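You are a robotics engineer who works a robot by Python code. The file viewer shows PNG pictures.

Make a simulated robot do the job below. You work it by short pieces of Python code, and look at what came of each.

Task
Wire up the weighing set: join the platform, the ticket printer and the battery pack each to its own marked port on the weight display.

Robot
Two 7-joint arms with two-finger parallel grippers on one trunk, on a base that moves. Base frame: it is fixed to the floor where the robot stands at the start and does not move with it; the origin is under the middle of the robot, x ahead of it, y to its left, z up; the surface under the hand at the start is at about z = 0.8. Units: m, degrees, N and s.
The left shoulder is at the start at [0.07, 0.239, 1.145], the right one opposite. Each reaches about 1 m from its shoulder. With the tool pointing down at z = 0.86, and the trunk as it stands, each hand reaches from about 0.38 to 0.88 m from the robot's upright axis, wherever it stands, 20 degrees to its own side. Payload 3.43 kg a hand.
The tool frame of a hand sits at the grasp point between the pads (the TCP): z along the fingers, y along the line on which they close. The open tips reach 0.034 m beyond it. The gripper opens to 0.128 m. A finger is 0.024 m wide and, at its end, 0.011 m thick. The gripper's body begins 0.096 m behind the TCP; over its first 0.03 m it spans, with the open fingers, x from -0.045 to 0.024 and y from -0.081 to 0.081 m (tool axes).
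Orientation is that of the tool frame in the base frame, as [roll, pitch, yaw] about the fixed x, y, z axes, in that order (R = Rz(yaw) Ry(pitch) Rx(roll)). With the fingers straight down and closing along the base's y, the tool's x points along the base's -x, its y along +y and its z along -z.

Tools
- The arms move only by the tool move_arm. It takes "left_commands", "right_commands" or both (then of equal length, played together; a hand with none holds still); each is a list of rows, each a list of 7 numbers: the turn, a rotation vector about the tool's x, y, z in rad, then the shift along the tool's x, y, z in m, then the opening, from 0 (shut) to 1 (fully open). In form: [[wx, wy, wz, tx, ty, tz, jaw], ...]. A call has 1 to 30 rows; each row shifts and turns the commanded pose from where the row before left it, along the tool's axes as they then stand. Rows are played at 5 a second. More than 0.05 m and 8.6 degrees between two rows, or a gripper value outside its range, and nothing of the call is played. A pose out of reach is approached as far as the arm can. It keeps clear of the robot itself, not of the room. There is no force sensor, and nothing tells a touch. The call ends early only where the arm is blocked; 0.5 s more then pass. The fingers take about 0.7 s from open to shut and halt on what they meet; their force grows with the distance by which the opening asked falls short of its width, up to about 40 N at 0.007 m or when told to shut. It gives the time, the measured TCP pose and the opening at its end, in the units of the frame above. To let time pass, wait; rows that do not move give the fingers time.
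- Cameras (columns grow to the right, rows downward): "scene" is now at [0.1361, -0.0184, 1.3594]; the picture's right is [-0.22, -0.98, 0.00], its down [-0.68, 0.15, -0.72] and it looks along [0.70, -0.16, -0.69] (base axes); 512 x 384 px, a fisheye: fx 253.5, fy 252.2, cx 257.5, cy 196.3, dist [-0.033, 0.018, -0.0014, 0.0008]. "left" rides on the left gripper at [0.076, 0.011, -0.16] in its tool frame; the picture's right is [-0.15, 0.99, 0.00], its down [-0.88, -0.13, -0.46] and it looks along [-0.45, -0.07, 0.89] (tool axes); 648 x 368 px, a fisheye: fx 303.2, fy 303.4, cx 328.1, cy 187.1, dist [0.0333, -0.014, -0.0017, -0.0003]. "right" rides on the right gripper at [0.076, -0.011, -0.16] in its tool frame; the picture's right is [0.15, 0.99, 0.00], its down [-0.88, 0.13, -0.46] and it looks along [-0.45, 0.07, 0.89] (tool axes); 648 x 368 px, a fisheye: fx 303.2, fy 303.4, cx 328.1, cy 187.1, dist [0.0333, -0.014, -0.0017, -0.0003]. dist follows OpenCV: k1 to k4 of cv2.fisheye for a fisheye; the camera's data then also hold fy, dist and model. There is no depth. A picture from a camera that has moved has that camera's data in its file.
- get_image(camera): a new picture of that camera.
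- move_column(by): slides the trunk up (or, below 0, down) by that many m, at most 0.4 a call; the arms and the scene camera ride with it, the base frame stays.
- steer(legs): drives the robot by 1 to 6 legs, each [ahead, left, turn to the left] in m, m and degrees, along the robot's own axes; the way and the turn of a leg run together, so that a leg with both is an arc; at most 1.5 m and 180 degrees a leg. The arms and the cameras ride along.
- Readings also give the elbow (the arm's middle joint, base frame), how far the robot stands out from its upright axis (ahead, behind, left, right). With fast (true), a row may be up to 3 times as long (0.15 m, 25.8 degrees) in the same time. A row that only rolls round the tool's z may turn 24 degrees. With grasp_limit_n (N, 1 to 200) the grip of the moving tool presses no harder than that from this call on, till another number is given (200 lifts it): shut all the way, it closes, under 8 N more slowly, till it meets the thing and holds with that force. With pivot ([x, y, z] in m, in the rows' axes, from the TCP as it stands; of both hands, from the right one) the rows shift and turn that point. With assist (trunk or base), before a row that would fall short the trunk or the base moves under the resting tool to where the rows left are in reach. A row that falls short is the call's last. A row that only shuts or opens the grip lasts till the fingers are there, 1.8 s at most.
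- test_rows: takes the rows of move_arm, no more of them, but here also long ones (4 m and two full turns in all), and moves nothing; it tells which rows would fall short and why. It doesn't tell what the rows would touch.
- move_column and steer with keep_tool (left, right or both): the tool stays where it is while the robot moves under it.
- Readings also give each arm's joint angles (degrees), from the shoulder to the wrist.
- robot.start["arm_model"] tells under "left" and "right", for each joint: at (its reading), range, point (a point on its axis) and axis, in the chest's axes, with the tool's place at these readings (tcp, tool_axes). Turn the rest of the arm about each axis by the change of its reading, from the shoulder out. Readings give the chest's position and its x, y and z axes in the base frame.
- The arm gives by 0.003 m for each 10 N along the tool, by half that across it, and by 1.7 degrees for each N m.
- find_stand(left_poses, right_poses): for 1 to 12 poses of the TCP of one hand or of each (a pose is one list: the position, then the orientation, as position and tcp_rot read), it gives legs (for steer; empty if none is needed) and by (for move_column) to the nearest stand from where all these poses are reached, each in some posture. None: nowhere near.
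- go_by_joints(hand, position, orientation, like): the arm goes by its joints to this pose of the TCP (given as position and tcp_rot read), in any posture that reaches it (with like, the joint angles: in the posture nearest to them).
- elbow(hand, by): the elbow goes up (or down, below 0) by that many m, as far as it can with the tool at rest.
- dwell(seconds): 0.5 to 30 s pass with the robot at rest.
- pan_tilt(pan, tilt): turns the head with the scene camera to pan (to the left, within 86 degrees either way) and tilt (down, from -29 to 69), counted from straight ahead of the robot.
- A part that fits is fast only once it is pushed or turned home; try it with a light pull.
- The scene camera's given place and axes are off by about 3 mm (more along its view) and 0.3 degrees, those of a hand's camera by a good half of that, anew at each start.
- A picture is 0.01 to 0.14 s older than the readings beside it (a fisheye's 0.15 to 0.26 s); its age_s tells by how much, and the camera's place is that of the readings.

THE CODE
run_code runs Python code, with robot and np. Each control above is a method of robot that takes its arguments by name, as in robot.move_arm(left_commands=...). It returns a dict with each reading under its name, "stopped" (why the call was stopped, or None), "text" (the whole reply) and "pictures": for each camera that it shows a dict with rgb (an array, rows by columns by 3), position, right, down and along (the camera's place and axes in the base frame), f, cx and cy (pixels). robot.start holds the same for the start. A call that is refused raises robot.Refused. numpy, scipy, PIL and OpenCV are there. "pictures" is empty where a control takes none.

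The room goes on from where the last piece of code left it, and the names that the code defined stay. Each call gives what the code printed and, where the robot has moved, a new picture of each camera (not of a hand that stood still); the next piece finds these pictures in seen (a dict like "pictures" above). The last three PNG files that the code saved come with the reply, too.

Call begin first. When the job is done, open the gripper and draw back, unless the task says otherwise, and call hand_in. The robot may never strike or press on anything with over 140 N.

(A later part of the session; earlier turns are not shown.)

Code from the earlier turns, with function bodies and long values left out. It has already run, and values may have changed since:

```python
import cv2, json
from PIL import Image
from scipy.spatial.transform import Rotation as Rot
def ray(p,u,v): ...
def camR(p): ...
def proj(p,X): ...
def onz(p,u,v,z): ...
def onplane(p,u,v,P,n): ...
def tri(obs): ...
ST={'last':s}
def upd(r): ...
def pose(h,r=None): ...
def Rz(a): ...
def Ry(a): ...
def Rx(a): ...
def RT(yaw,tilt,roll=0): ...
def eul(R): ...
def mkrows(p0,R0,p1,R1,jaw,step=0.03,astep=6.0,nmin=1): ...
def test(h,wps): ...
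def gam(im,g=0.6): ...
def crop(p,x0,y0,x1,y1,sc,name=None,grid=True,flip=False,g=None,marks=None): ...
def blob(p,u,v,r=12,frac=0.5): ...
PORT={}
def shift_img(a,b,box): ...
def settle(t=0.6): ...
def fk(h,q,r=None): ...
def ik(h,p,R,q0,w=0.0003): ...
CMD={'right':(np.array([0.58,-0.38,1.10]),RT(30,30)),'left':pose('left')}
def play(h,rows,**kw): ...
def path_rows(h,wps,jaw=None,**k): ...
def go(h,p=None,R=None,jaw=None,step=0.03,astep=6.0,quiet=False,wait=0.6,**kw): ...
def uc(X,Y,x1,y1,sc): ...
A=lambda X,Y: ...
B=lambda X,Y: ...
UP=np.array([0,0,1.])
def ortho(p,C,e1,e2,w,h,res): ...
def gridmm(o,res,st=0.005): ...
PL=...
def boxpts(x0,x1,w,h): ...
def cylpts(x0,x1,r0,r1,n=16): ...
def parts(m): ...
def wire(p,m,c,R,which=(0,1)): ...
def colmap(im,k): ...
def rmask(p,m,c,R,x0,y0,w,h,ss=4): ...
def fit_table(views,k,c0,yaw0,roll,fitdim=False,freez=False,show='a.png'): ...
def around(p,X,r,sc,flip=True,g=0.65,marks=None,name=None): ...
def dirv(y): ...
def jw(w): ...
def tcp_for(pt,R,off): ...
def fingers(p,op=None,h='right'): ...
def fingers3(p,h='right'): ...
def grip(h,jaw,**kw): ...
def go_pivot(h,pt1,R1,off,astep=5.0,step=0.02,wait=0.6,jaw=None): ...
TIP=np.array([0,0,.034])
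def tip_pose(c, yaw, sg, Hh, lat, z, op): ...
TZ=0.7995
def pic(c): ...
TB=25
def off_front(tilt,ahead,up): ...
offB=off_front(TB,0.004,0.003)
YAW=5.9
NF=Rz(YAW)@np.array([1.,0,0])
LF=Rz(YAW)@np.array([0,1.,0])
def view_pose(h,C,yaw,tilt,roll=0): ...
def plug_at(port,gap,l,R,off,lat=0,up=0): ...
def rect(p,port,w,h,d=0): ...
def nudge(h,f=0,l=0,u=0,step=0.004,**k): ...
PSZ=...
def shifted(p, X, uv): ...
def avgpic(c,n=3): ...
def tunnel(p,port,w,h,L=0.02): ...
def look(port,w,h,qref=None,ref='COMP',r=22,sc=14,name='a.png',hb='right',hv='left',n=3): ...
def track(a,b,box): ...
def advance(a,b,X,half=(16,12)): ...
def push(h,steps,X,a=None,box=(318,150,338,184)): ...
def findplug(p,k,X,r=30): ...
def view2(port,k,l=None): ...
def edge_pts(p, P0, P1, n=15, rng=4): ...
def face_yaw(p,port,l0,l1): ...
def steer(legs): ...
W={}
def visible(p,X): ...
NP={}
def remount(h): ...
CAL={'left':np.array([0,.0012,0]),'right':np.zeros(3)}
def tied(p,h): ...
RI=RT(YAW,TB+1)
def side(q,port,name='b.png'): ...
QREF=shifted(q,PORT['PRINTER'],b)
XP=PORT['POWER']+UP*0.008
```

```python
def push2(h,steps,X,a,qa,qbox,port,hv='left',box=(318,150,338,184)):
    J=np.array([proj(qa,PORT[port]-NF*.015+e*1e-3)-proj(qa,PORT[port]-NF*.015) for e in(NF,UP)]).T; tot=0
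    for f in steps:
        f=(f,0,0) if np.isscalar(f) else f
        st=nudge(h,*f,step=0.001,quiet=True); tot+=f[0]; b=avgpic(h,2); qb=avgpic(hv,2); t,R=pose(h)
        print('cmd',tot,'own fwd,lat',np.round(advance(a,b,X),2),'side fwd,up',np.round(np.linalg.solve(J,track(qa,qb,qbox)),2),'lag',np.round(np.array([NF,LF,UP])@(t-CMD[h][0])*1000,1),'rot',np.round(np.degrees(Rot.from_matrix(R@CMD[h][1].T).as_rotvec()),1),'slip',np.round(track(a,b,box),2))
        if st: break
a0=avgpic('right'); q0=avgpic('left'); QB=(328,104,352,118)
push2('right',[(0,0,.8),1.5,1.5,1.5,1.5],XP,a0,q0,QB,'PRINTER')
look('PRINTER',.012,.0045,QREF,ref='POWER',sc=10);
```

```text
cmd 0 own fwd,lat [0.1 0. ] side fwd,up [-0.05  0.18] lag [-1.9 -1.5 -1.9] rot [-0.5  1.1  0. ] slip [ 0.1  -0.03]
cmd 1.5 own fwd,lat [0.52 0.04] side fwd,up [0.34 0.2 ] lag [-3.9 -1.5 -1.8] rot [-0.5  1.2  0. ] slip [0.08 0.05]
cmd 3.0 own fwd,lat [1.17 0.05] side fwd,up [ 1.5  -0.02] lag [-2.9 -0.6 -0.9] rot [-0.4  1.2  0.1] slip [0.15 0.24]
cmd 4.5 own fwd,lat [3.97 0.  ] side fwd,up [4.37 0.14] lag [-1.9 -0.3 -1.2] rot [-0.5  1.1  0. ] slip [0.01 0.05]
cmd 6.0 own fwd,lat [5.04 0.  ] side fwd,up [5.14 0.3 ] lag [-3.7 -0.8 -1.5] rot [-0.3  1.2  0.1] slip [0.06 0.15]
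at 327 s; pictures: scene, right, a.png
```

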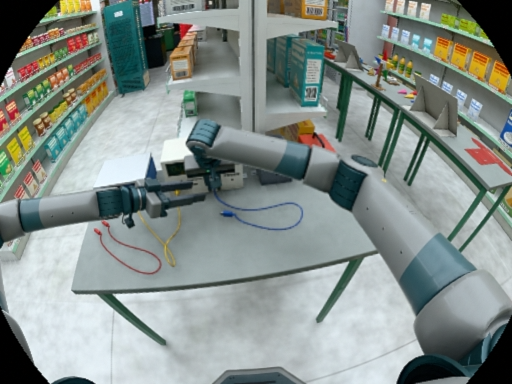

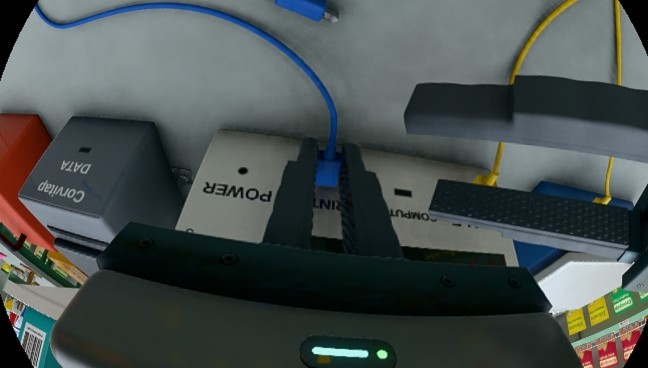

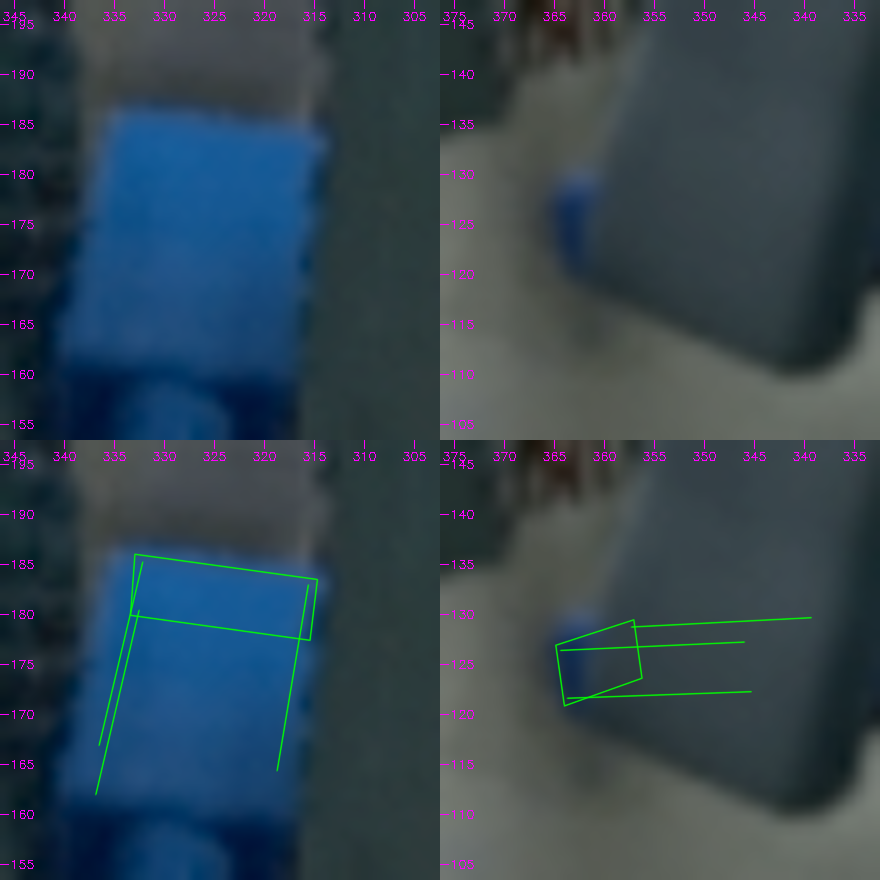

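```python
push2('right',[1,1,(-4,0,-.5),-2,-1.5,1.5],XP,a0,q0,QB,'PRINTER')
```

```text
cmd 1 own fwd,lat [ 5.84 -0.  ] side fwd,up [6.22 0.24] lag [-3.1 -0.5 -2. ] rot [-0.3  1.2  0.1] slip [0.09 0.23]
cmd 2 own fwd,lat [5.91 0.  ] side fwd,up [6.34 0.18] lag [-4.  -0.5 -1.9] rot [-0.5  1.2  0.1] slip [-0.    0.25]
cmd -2 own fwd,lat [5.7  0.01] side fwd,up [5.74 0.26] lag [-0.3 -0.6 -1.9] rot [-0.2  0.6  0.4] slip [0.11 0.3 ]
cmd -4 own fwd,lat [ 5.61 -0.01] side fwd,up [5.48 0.38] lag [ 1.6 -0.5 -2. ] rot [-0.2  0.5  0.2] slip [0.14 0.2 ]
cmd -5.5 own fwd,lat [5.51 0.02] side fwd,up [5.35 0.54] lag [ 3.5 -1.8 -1. ] rot [-0.2  0.3  0.2] slip [0.07 0.18]
cmd -4.0 own fwd,lat [ 5.62 -0.01] side fwd,up [5.76 0.44] lag [ 2.1 -1.8 -0.8] rot [-0.2  0.6  0.3] slip [0.18 0.24]
at 335 s; pictures: scene
```

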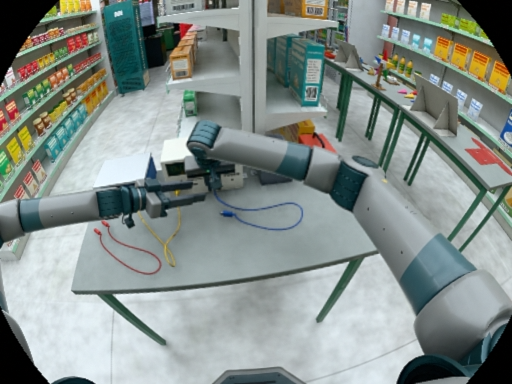

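```python
push2('right',[(6,-.5,-.5),-3.3],XP,a0,q0,QB,'PRINTER')
def release(port):
    grip('right',jw(0.034))
    p0,R0=CMD['right']; go('right',p0-R0[:,2]*0.06,step=0.012)
    q=avgpic('left'); p=avgpic('right')
    Image.fromarray(np.hstack([around(a,PORT[port]-NF*.012,35,10,g=g) for a,g in((p,.65),(q,.8))])).save('a.png')
release('PRINTER')
```

```text
cmd 6 own fwd,lat [5.87 0.  ] side fwd,up [6.71 0.11] lag [-3.7 -1.2  0. ] rot [-0.4  1.1  0.2] slip [0.02 0.18]
cmd 2.7 own fwd,lat [5.83 0.01] side fwd,up [5.81 0.22] lag [-0.4 -1.3 -0.2] rot [-0.4  0.8  0.3] slip [0.03 0.3 ]
right opening 0.0339
right at [ 0.7496 -0.2184  0.9246] err mm [-0.9 -1.2  2.1] rot err [-0.09 -0.01  0.36] open 0.0339 J [78.8, 5.7, -75.8, 85.7, 52.9, -92.8, 68.3]
at 342 s; pictures: scene, right, a.png
```

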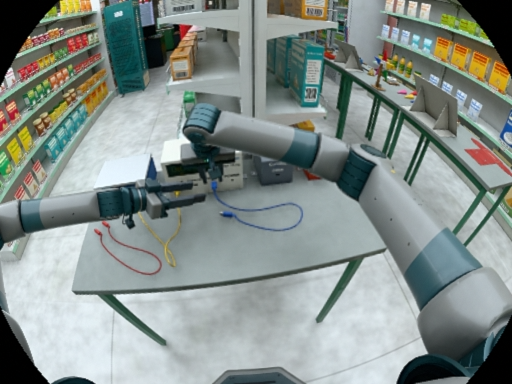

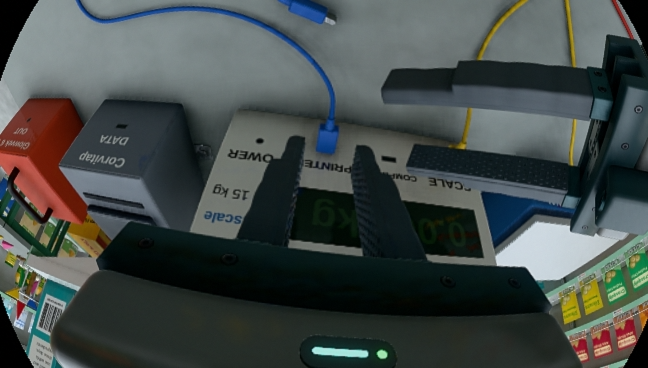

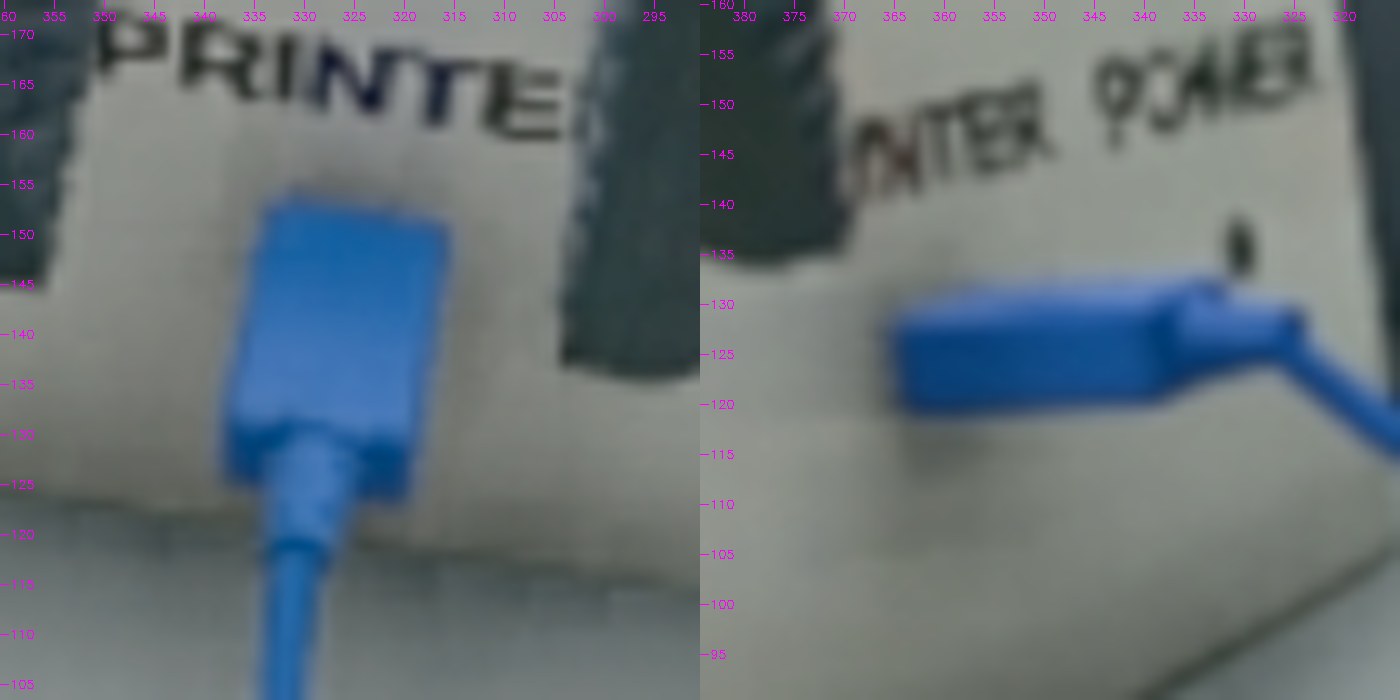

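```python
go('right',(0.70,-0.33,1.0),RT(30,25),wait=0,quiet=True)
go('right',(0.64,-0.47,1.02),RT(70,25),wait=0,quiet=True)
go('left',(0.69,-0.15,0.94),RT(-62,50),wait=0,jaw=jw(0.021),quiet=True)
go('left',(0.69,-0.20,0.92),RT(-90,10),wait=0,quiet=True)
go('left',(0.697,-0.226,0.872),RT(-97,0))
CAL['left']=np.array([0,.0008,0])
p=tied(pic('left'),'left')
c=findplug(p,'b',(0.70,-0.255,0.807)); print(c)
Bl=fit_table([p],'b',(0.70,-0.24),82,90,show=None)
around(p,Bl[0],60,8,marks=wire(p,PL['b'],Bl[0],Rz(Bl[1])@Rx(90))+fingers(p,h='left'),name='a.png',g=.9);
```

```text
left at [ 0.6983 -0.2284  0.8731] err mm [ 1.3 -2.4  1.1] rot err [ 0.06 -0.31 -0.  ] open 0.0207 J [111.7, 11.7, -131.9, 87.2, -62.7, 56.6, 141.8]
[ 0.6981 -0.2594  0.8065]
b front centre [ 0.7018 -0.2408  0.8071] yaw 77.6 cost 77.3
at 352 s; pictures: scene, right, left, a.png
```

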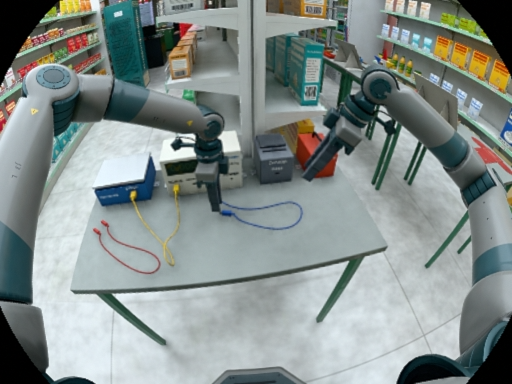

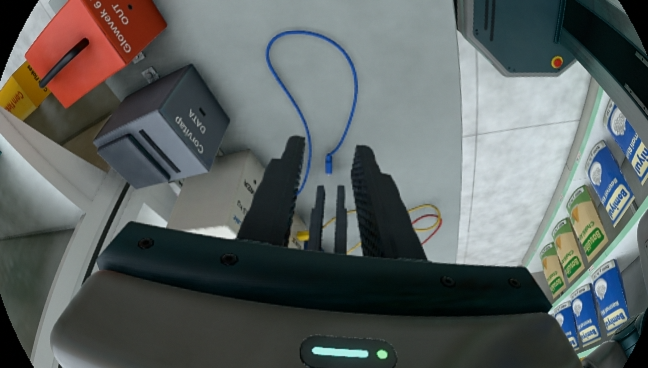

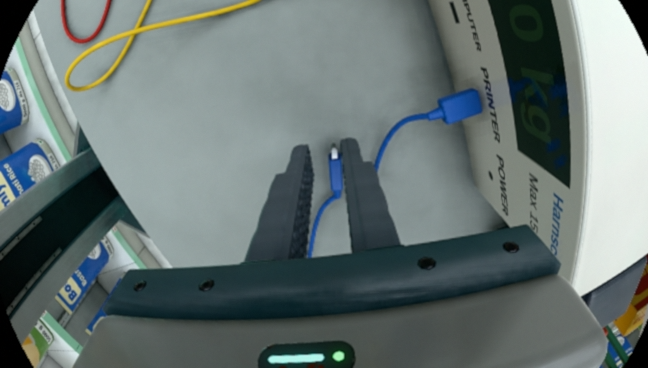

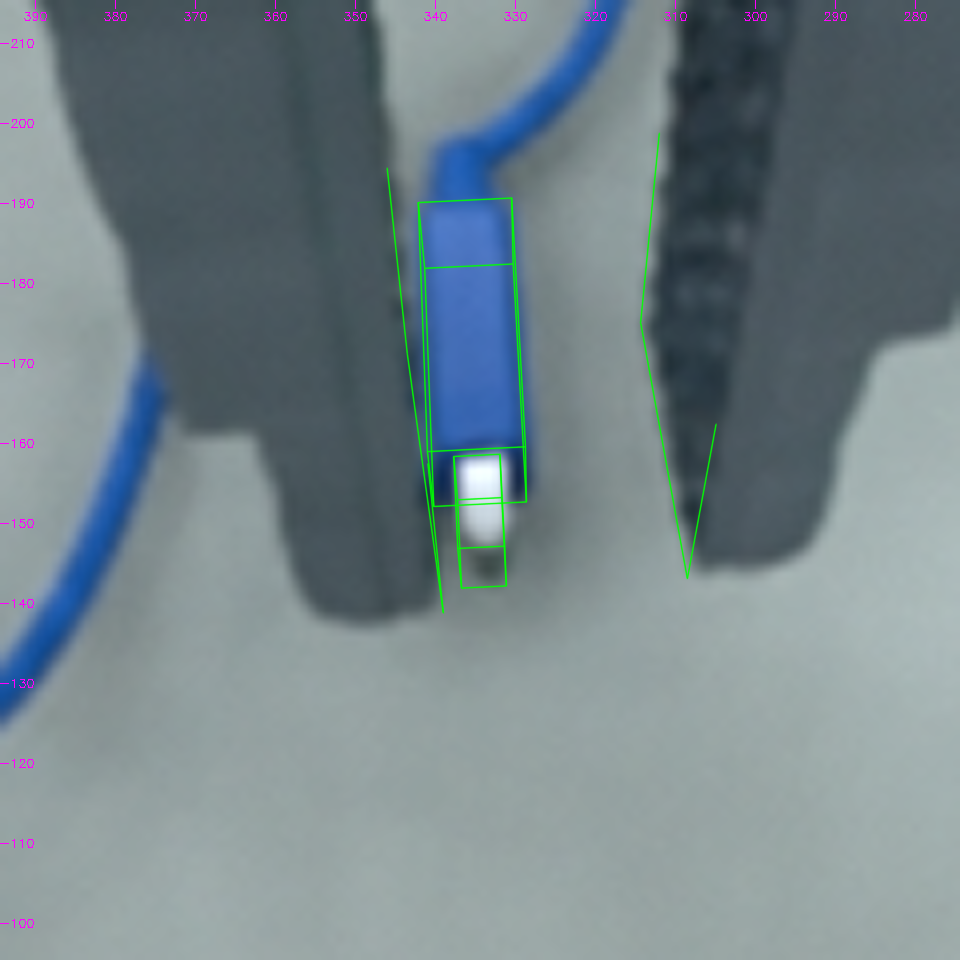

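```python
psi=Bl[1]; F=Bl[0].copy()
RA=RT(psi-180,0); tipA=F+0.0138*dirv(psi)+[-.0013,.002,0]; tipA[2]=TZ+.0025
pA=tcp_for(tipA,RA,TIP); offA=np.array([-.014,0,.0305])
HO=np.array([0.69,-0.31,0.93]); ps=70
RA2=RT(ps-180,0,90)
r=test('left',[(pA,RA),(pA+[-.01,-.02,.12],RA),(tcp_for(HO,RT(ps-180,0,45),offA),RT(ps-180,0,45)),(tcp_for(HO,RA2,offA),RA2)])
q0=ik('left',pA,RA,ST['last']['left_joint angles']);q1=ik('left',tcp_for(HO,RT(ps-180,0,45),offA),RT(ps-180,0,45),q0[0]);print(q0,q1,ik('left',tcp_for(HO,RA2,offA),RA2,q1[0]))
```

```text
left hand would fall short: row 4 (row 4: joint 5, 7 at its end (1 is at the shoulder); short by 0.016 m and 28.0 degrees; another posture of the arm reaches the last pose; with assist the robot looks for a place from which the rows are in reach)
(array([ 107.,   11., -132.,   84.,  -65.,   55.,  136.]), 0.0) (array([  90.,   27.,  -95.,  121., -137.,   76.,  172.]), 0.0) (array([   1.,  -23.,   -8.,  125., -164.,   45.,   56.]), 0.039)
at 352 s; pictures: scene
```

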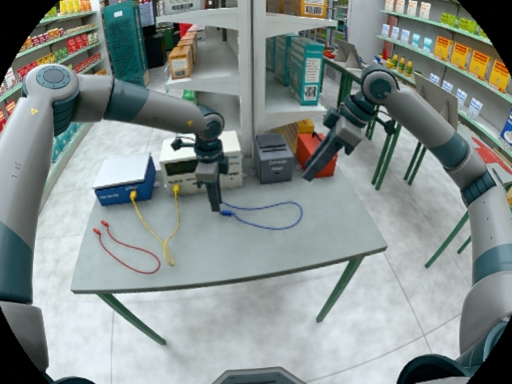

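```python
def by_joints(h,p,R,like):
    q,e=ik(h,np.array(p),R,like); print(q,e)
    r=upd(robot.go_by_joints(hand=h,position=list(map(float,p)),orientation=list(map(float,eul(R))),like=list(map(float,q)))); print(r['stopped'],r[h+'_joint angles'],r[h+'_position'])
    CMD[h]=(np.array(p,float),R); settle()
go('left',(0.68,-0.21,0.95),wait=0,quiet=True)
go('left',(0.60,-0.08,1.09),RT(-80,20),wait=0)
by_joints('left',(0.60,-0.08,1.09),RT(-80,20),[96,44,-83,107,102,-80,-11])
tipA=F+0.0138*dirv(psi); tipA[2]=TZ+.0025; pA=tcp_for(tipA,RA,TIP)
r=test('left',[(pA+[0,0,.1],RA),(pA,RA),(pA+[-.01,-.02,.12],RA),(tcp_for(HO,RT(ps-180,0,45),offA),RT(ps-180,0,45)),(tcp_for(HO,RA2,offA),RA2)])
go('left',pA+[-.01,0,.10],RA,jaw=jw(.017),wait=0,quiet=True)
go('left',pA+[0,0,.02],RA,step=0.015)
p=tied(pic('left'),'left')
Bl=fit_table([p],'b',F,psi,90,show=None); t,R=p['tcp']; print('in tool',R.T@(Bl[0]-t))
around(p,F,50,8,marks=wire(p,PL['b'],Bl[0],Rz(Bl[1])@Rx(90))+fingers(p,h='left'),name='a.png',g=.9);
```

```text
left at [ 0.6009 -0.082   1.0905] err mm [ 0.9 -2.   0.5] rot err [-0.26 -0.24 -0.33] open 0.0207 J [133.8, 48.0, -123.6, 109.3, -52.7, 65.1, 147.4]
[101.  52. -78. 109. 111. -88. -20.] 0.0
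None [100.2, 51.8, -76.1, 109.3, 110.5, -89.3, -18.9] [0.6005, -0.0799, 1.0904]
every row is in reach
left at [ 0.7055 -0.229   0.8565] err mm [ 0.7 -1.6  0.5] rot err [-0.31 -0.03 -0.04] open 0.0167 J [85.2, 20.5, -90.7, 85.1, 85.6, -86.9, -38.0]
b front centre [ 0.7023 -0.2418  0.8071] yaw 79.8 cost 88.4 
in tool [-0.0129 -0.0004  0.0495]
at 366 s; pictures: scene, left, a.png
```

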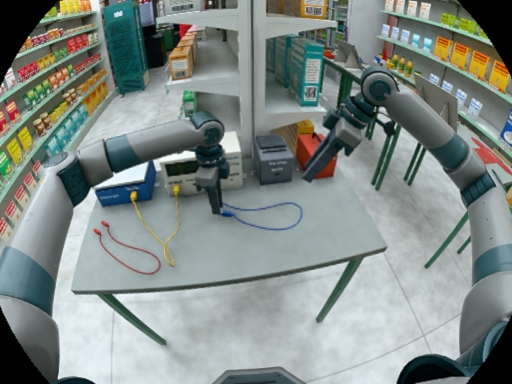

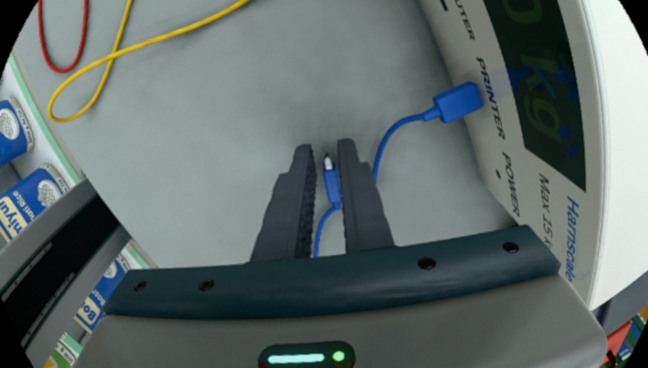

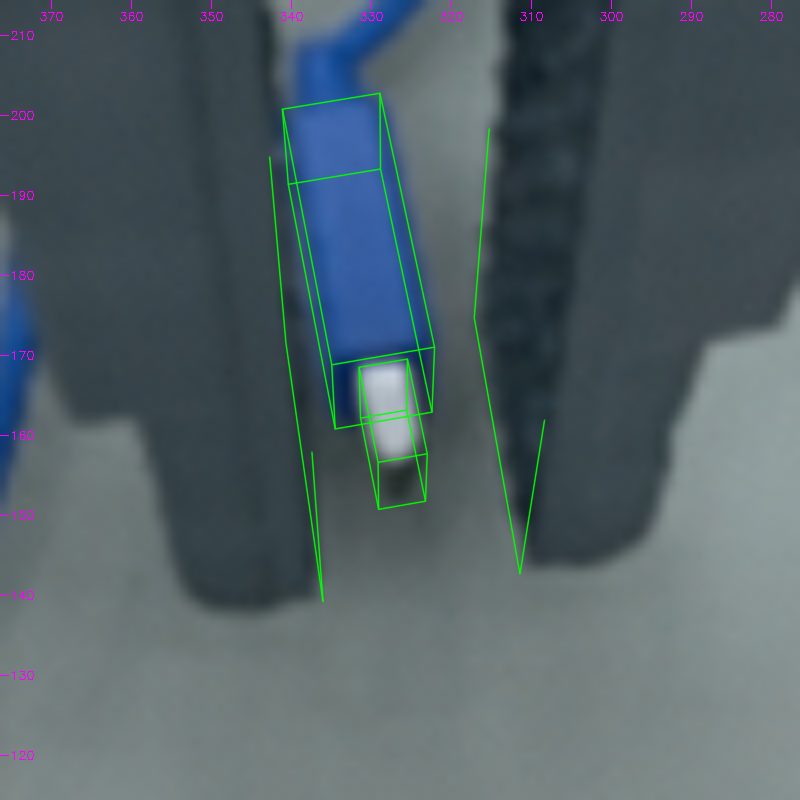

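```python
go('left',pA+dirv(psi)*.001+[0,0,.0005],RA,step=0.006)
p=tied(pic('left'),'left')
Bl=fit_table([p],'b',F,psi,90,show=None); t,R=p['tcp']; ft=R.T@(Bl[0]-t); print('in tool',ft)
assert -.0155<ft[0]<-.0126
w=grip('left',0,grasp_limit_n=20)
assert 0.002<w<0.007
offA=np.array([ft[0],0,ft[2]])
go('left',CMD['left'][0]+[-.005,0,.03],step=0.01,wait=0,quiet=True)
go('left',pA+[-.02,-.05,.12],step=0.025,wait=0,quiet=True)
go_pivot('left',HO,RA2,offA,astep=6)
RB=RT(ps,TB); RP=Rz(ps)
Fp=HO+RP@np.array([.001,.001,0]); pB=tcp_for(Fp,RB,offB)
go('right',pB-RB[:,2]*0.08,RB,jaw=jw(0.035),wait=0,quiet=True)
go('right',pB-RB[:,2]*0.025)
p=tied(pic('right'),'right'); around(p,HO,45,9,marks=wire(p,PL['b'],Fp,RP)+fingers(p),name='a.png');
```

```text
left at [ 0.7042 -0.2264  0.8374] err mm [-0.8 -0.   0.9] rot err [-0.31 -0.03 -0.04] open 0.0167 J [84.7, 20.6, -92.6, 84.8, 85.4, -84.8, -38.2]
b front centre [ 0.7013 -0.2411  0.8071] yaw 80.4 cost 110.5 
in tool [-0.0148  0.0002  0.0304]
left opening 0.0037
left pivot at [ 0.6895 -0.3087  0.9296] err mm [-0.5  1.3 -0.4] rot err [ 0.09 -0.03  0.1 ] open 0.0037 J [69.0, 29.3, -105.6, 125.2, -32.0, -81.0, 9.3]
right at [ 0.6742 -0.3475  0.9783] err mm [-1.6 -1.4  2.9] rot err [ 0.09 -0.03  0.  ] open 0.0347 J [76.9, 30.2, -64.0, 103.9, 82.8, -86.2, 0.1]
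at 380 s; pictures: scene, right, left, a.png
```

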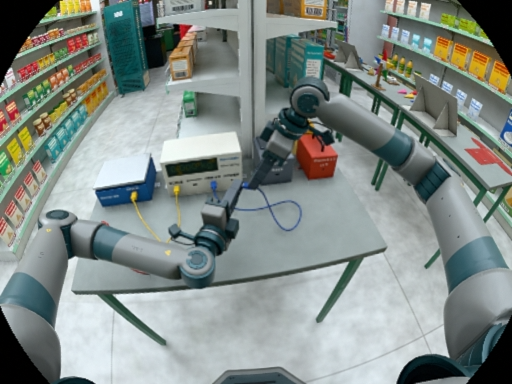

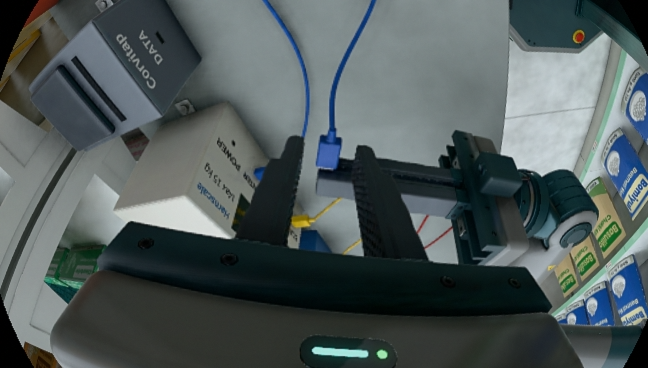

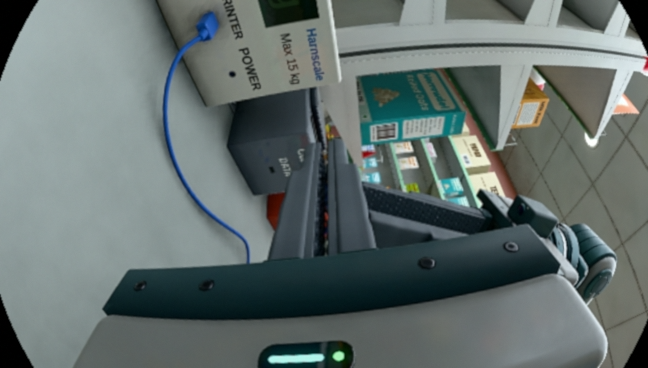

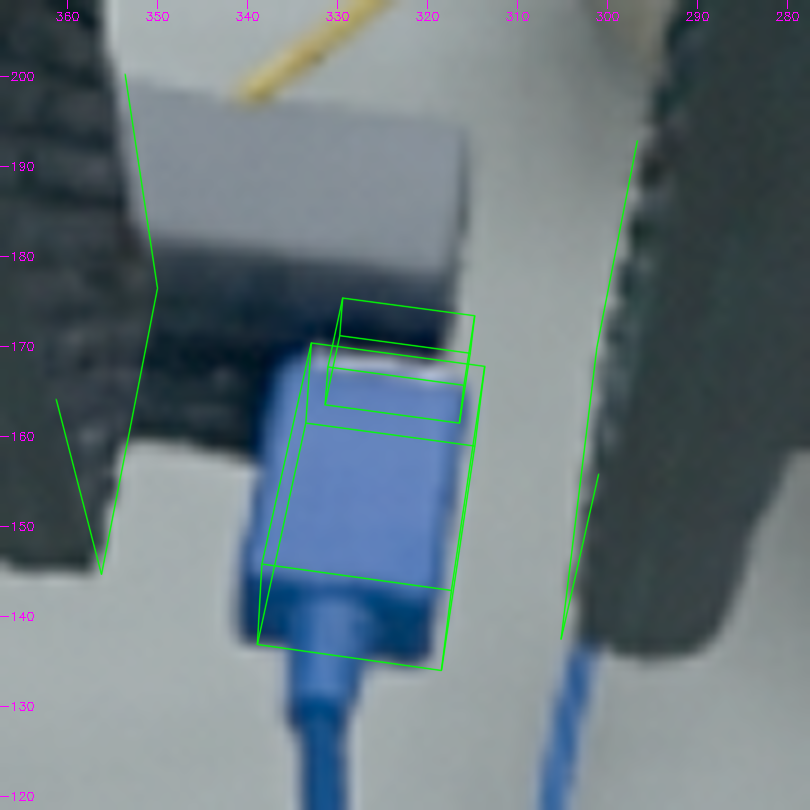

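```python
pB=pB+RP@np.array([.0005,-.0003,-.0007])
go('right',pB,step=0.008)
w=grip('right',0,grasp_limit_n=200)
assert 0.012<w<0.018
grip('left',jw(0.03))
pl,Rl=CMD['left']
go('left',pl-Rl[:,2]*0.06+Rz(ps)@np.array([.008,0,0]),step=0.015,wait=0,quiet=True)
PORT['DATA']=(PORT['DATA']+NP['DATA'][0])/2
pv,Rv=view_pose('left',PORT['DATA']+0.285*dirv(135)+[0,0,.04],-50,66)
test('left',[((0.62,-0.24,0.97),RT(-45,70,45)),(pv+[-.05,.05,.04],Rv),(pv,Rv)])
go_pivot('right',PORT['DATA']-NF*0.08+UP*0.06,RI,offB,wait=0)
go('right',plug_at('DATA',.02,.0095,RI,offB,up=.001,lat=.001),RI,step=0.015)
go('left',(0.62,-0.24,0.97),RT(-45,70,45),jaw=jw(0.06),wait=0)
go('left',pv+[-.05,.05,.04],Rv,wait=0)
go('left',pv,Rv,step=0.015)
p,q=view2('DATA','b')
b=blob(q,*proj(q,PORT['DATA']),r=8); print(b,proj(q,PORT['DATA'])); QREF=shifted(q,PORT['DATA'],b); side(QREF,'DATA')
```

```text
right at [ 0.6797 -0.3379  0.9538] err mm [-0.2 -2.1  1.8] rot err [0.12 0.05 0.04] open 0.0347 J [75.0, 29.0, -65.1, 102.6, 80.5, -84.5, -0.6]
right opening 0.016
left opening 0.0296
every row is in reach
right pivot at [ 0.751  -0.4302  0.9075] err mm [-1.1 -1.7  4.3] rot err [0.08 0.11 0.14] open 0.0159 J [72.1, 31.9, -65.4, 108.1, 55.9, -96.4, 60.4]
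right at [ 0.7731 -0.4269  0.8682] err mm [ 0.3 -1.5  1.8] rot err [0.07 0.21 0.14] open 0.0159 J [69.5, 29.0, -68.5, 97.0, 51.6, -87.9, 54.9]
left at [ 0.6194 -0.2403  0.9707] err mm [-0.6 -0.3  0.7] rot err [0.04 0.   0.25] open 0.0607 J [69.7, 43.6, -90.8, 140.6, -4.9, -67.3, 34.9]
left at [ 0.6847 -0.3108  0.9255] err mm [ 0.   0.8 -1.7] rot err [-0.13 -0.16  0.29] open 0.0607 J [68.8, 37.8, -83.1, 119.2, 26.2, -39.3, 51.8]
left at [ 0.7344 -0.3619  0.8864] err mm [-0.3 -0.3 -0.8] rot err [ 0.05 -0.06  0.28] open 0.0607 J [68.0, 29.0, -85.0, 105.7, 24.9, -34.3, 50.5]
(np.float64(365.84048832841427), np.float64(125.0460155621143)) [367.0444 123.8875]
at 398 s; pictures: scene, right, left, a.png, b.png
```

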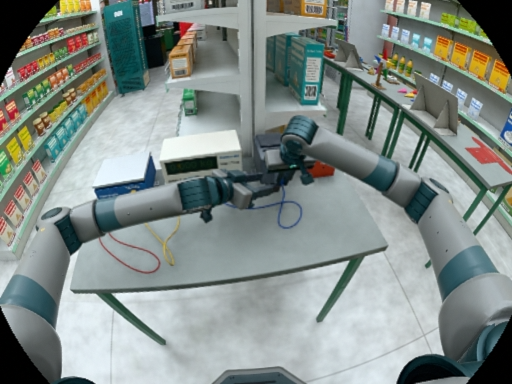

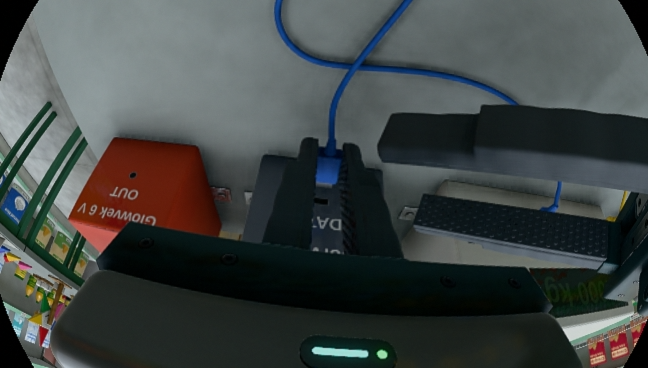

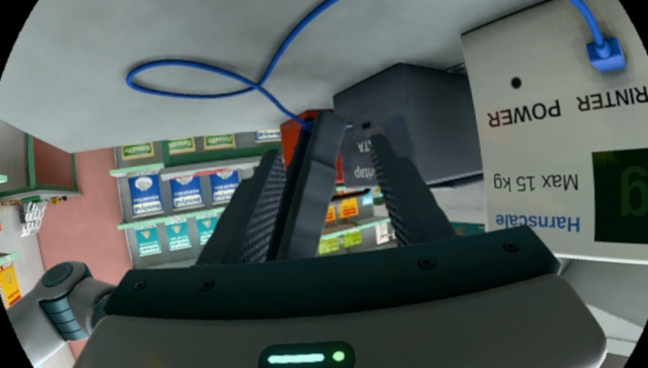

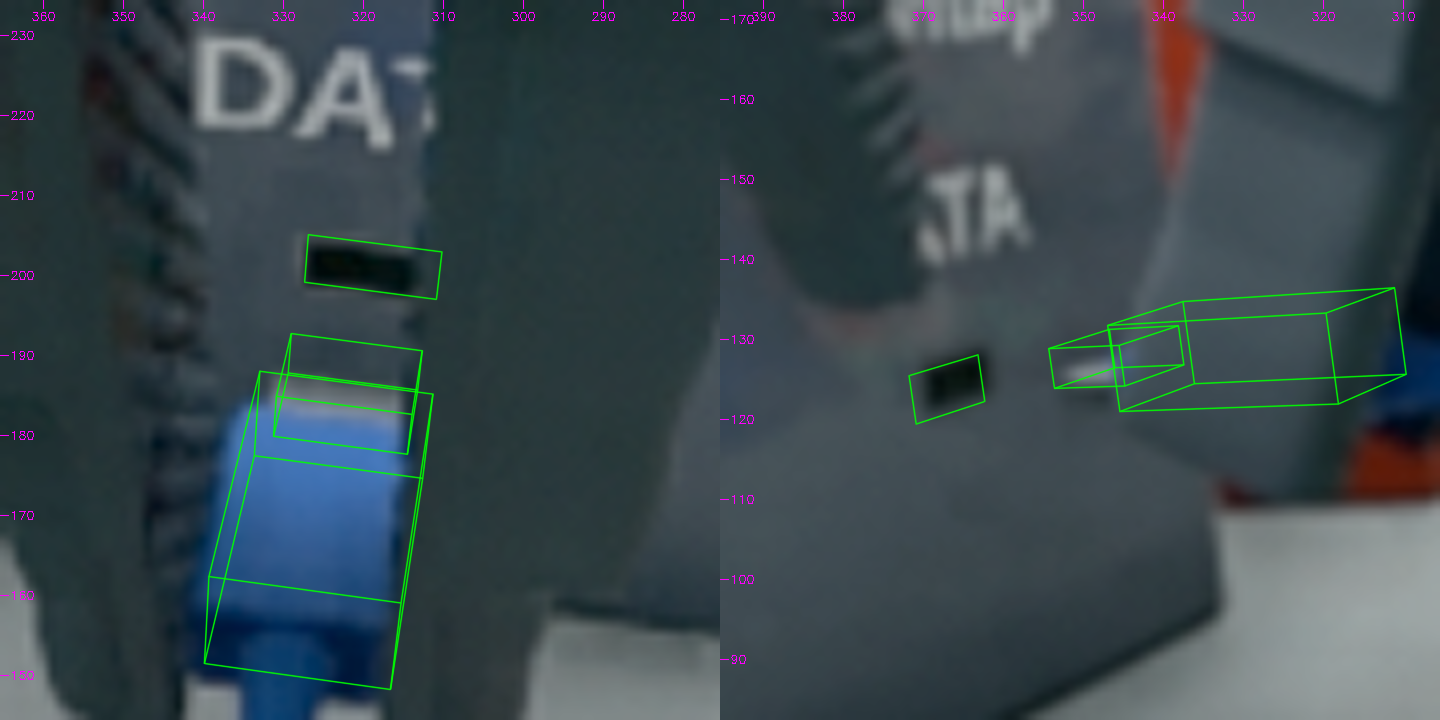

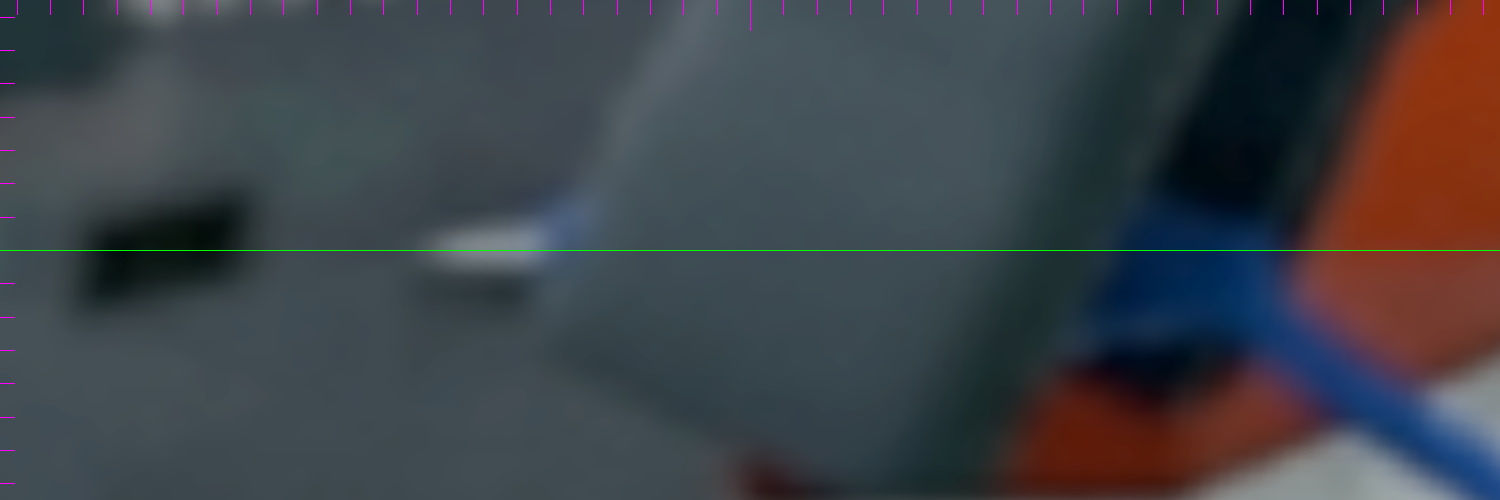

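```python
offT=offB+RI.T@NF*.008
tp=CMD['right'][0]+CMD['right'][1]@offT
go_pivot('right',tp+NF*.017+LF*.0003+UP*.0022,RT(YAW,TB+3),offT,step=0.004)
look('DATA',.012,.0045,QREF,ref=None);
```

```text
right pivot at [ 0.8255 -0.4188  0.8484] err mm [-1.6  0.7  2. ] rot err [-0.11  0.19  0.15] open 0.0159 J [69.6, 28.2, -68.6, 95.0, 49.7, -86.2, 54.0]
at 400 s; pictures: scene, right, a.png
```

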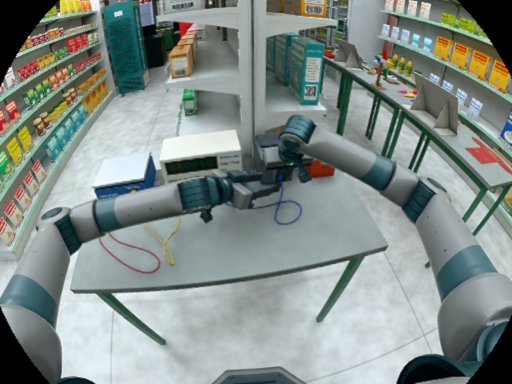

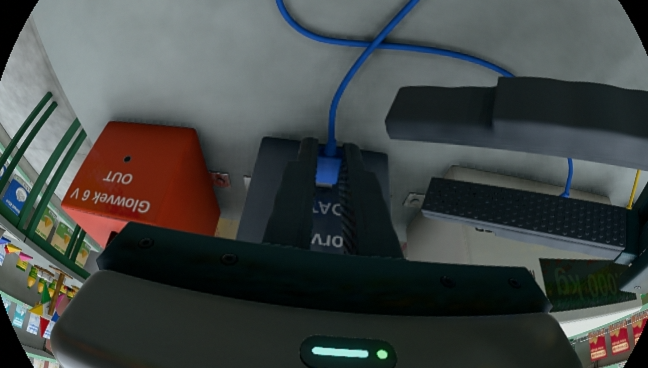

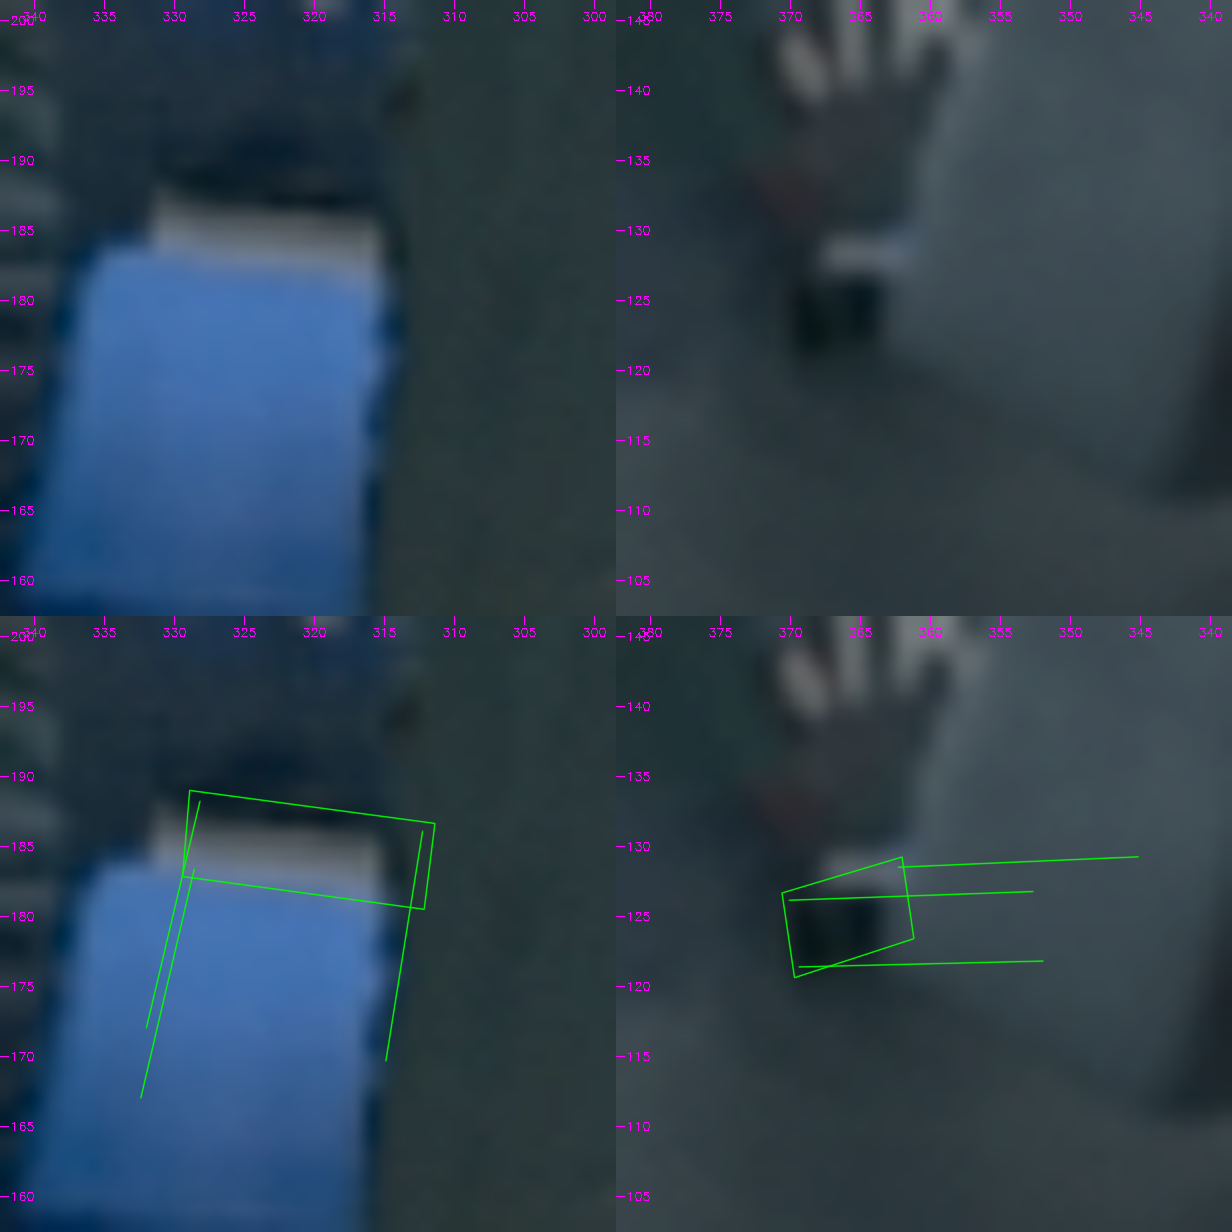

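```python
def reg_face(ref,cur,port,box,res=0.0002):
    # box: (lat0,lat1,up0,up1) in m from the port; returns cur with corrected place
    l0,l1,u0,u1=box; C=PORT[port]+LF*(l0+l1)/2+UP*(u0+u1)/2; m=0.005
    g=lambda a:cv2.cvtColor(a,cv2.COLOR_RGB2GRAY).astype(np.float32)
    T=g(ortho(ref,C,-LF,-UP,l1-l0,u1-u0,res)); I=g(ortho(cur,C,-LF,-UP,l1-l0+2*m,u1-u0+2*m,res))
    r=cv2.matchTemplate(I,T,cv2.TM_CCOEFF_NORMED); _,sc,_,(i,j)=cv2.minMaxLoc(r)
    d=-LF*(i*res-m)-UP*(j*res-m); print('reg',round(sc,2),d*1000)
    q=dict(cur); q['position']=np.array(cur['position'])-d; return q
REFD=shifted(W['b'],PORT['DATA'],blob(W['b'],*proj(W['b'],PORT['DATA'])))
def look3(port,ref,box,w,h,sc=14):
    p=reg_face(ref,avgpic('right',4),port,box); q=avgpic('left',4)
    for k in('position','right','down','along'): q[k]=QREF[k]
    def st(a):
        b=dict(a); u,v=proj(a,PORT[port]).astype(int); f=a['rgb'].astype(float); hi=np.percentile(f[v-8:v+8,u-10:u+10],90)
        b['rgb']=np.clip(f/hi*200,0,255).astype(np.uint8); return b
    Image.fromarray(np.vstack([np.hstack([around(st(a),PORT[port]-NF*.004,22,sc,marks=mk and tunnel(a,port,w,h)+[rect(a,port,*PSZ[port])],g=.8) for a in(p,q)]) for mk in(None,1)])).save('a.png')
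    return p,q
Image.fromarray(gridmm(gam(ortho(REFD,PORT['DATA']+UP*.01,-LF,-UP,.05,.04,.0001)),.0001)).save('b.png')
BD=(-.002,.012,.012,.028)
look3('DATA',REFD,BD,.012,.0045);
```

```text
reg 0.97 [-0.0617  0.5968  0.    ]
at 400 s; pictures: b.png, a.png
```

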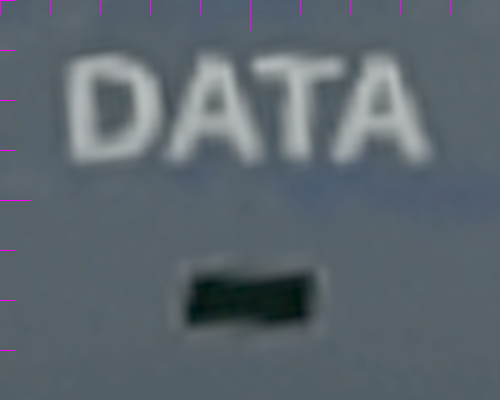

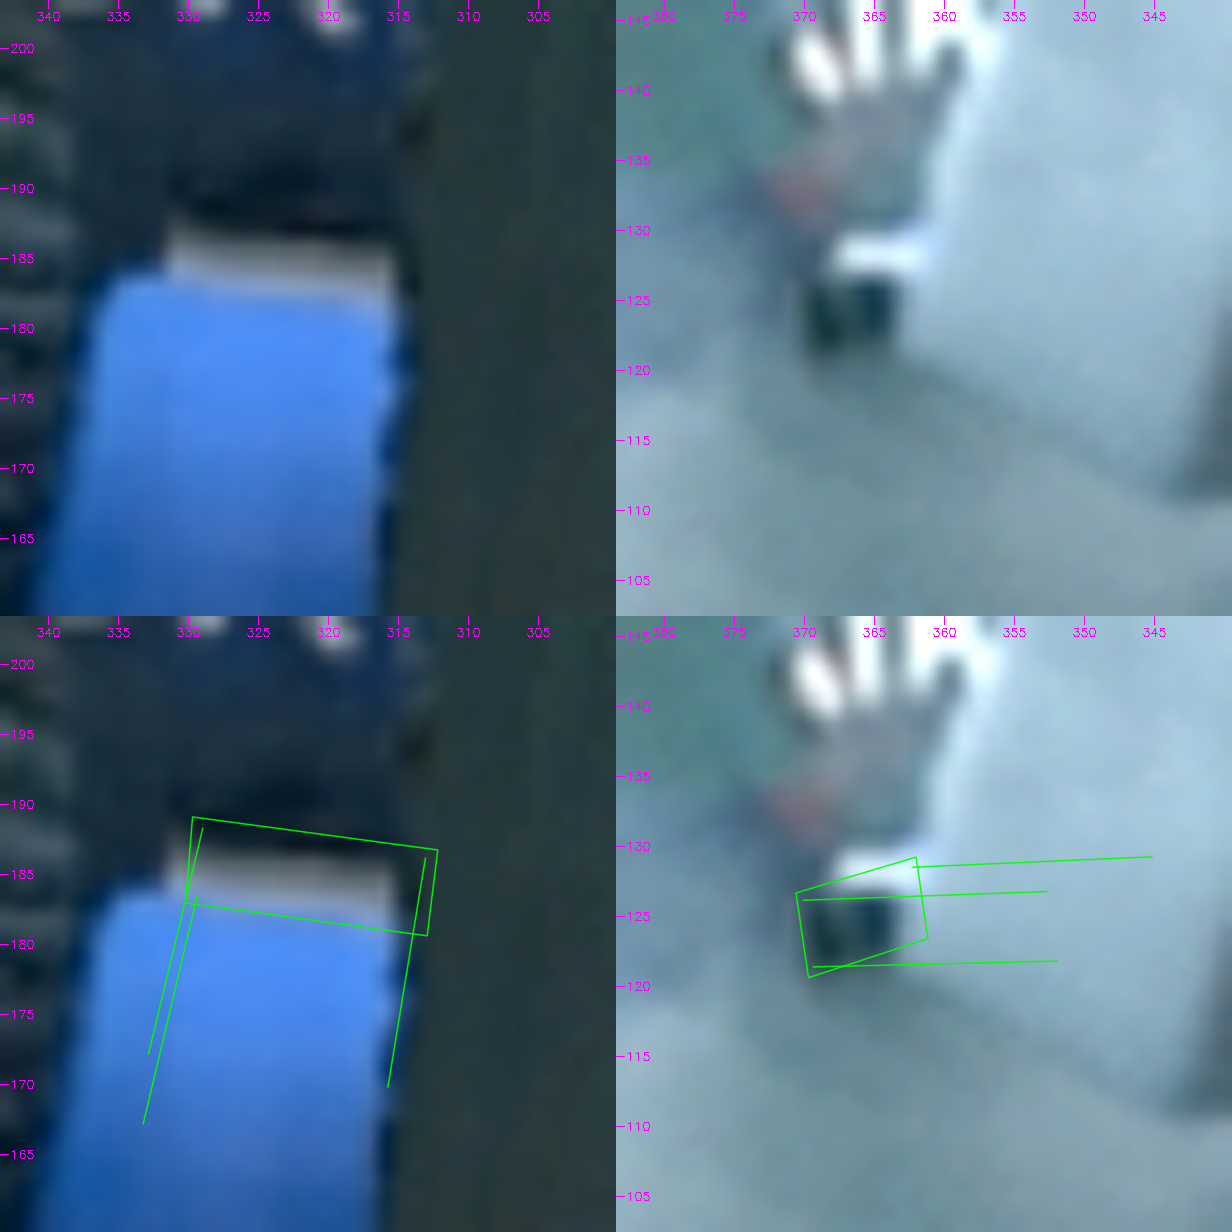

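```python
nudge('right',0.8,-1.3,0)
look3('DATA',REFD,BD,.012,.0045);
```

```text
right at [ 0.7888 -0.4254  0.8693] err mm [-1.1 -0.7  2. ] rot err [-0.11  0.19  0.15] open 0.0159 J [69.6, 28.2, -68.5, 94.8, 49.8, -86.1, 53.7]
reg 0.97 [ 0.0822 -0.7958  0.2   ]
at 401 s; pictures: scene, a.png
```

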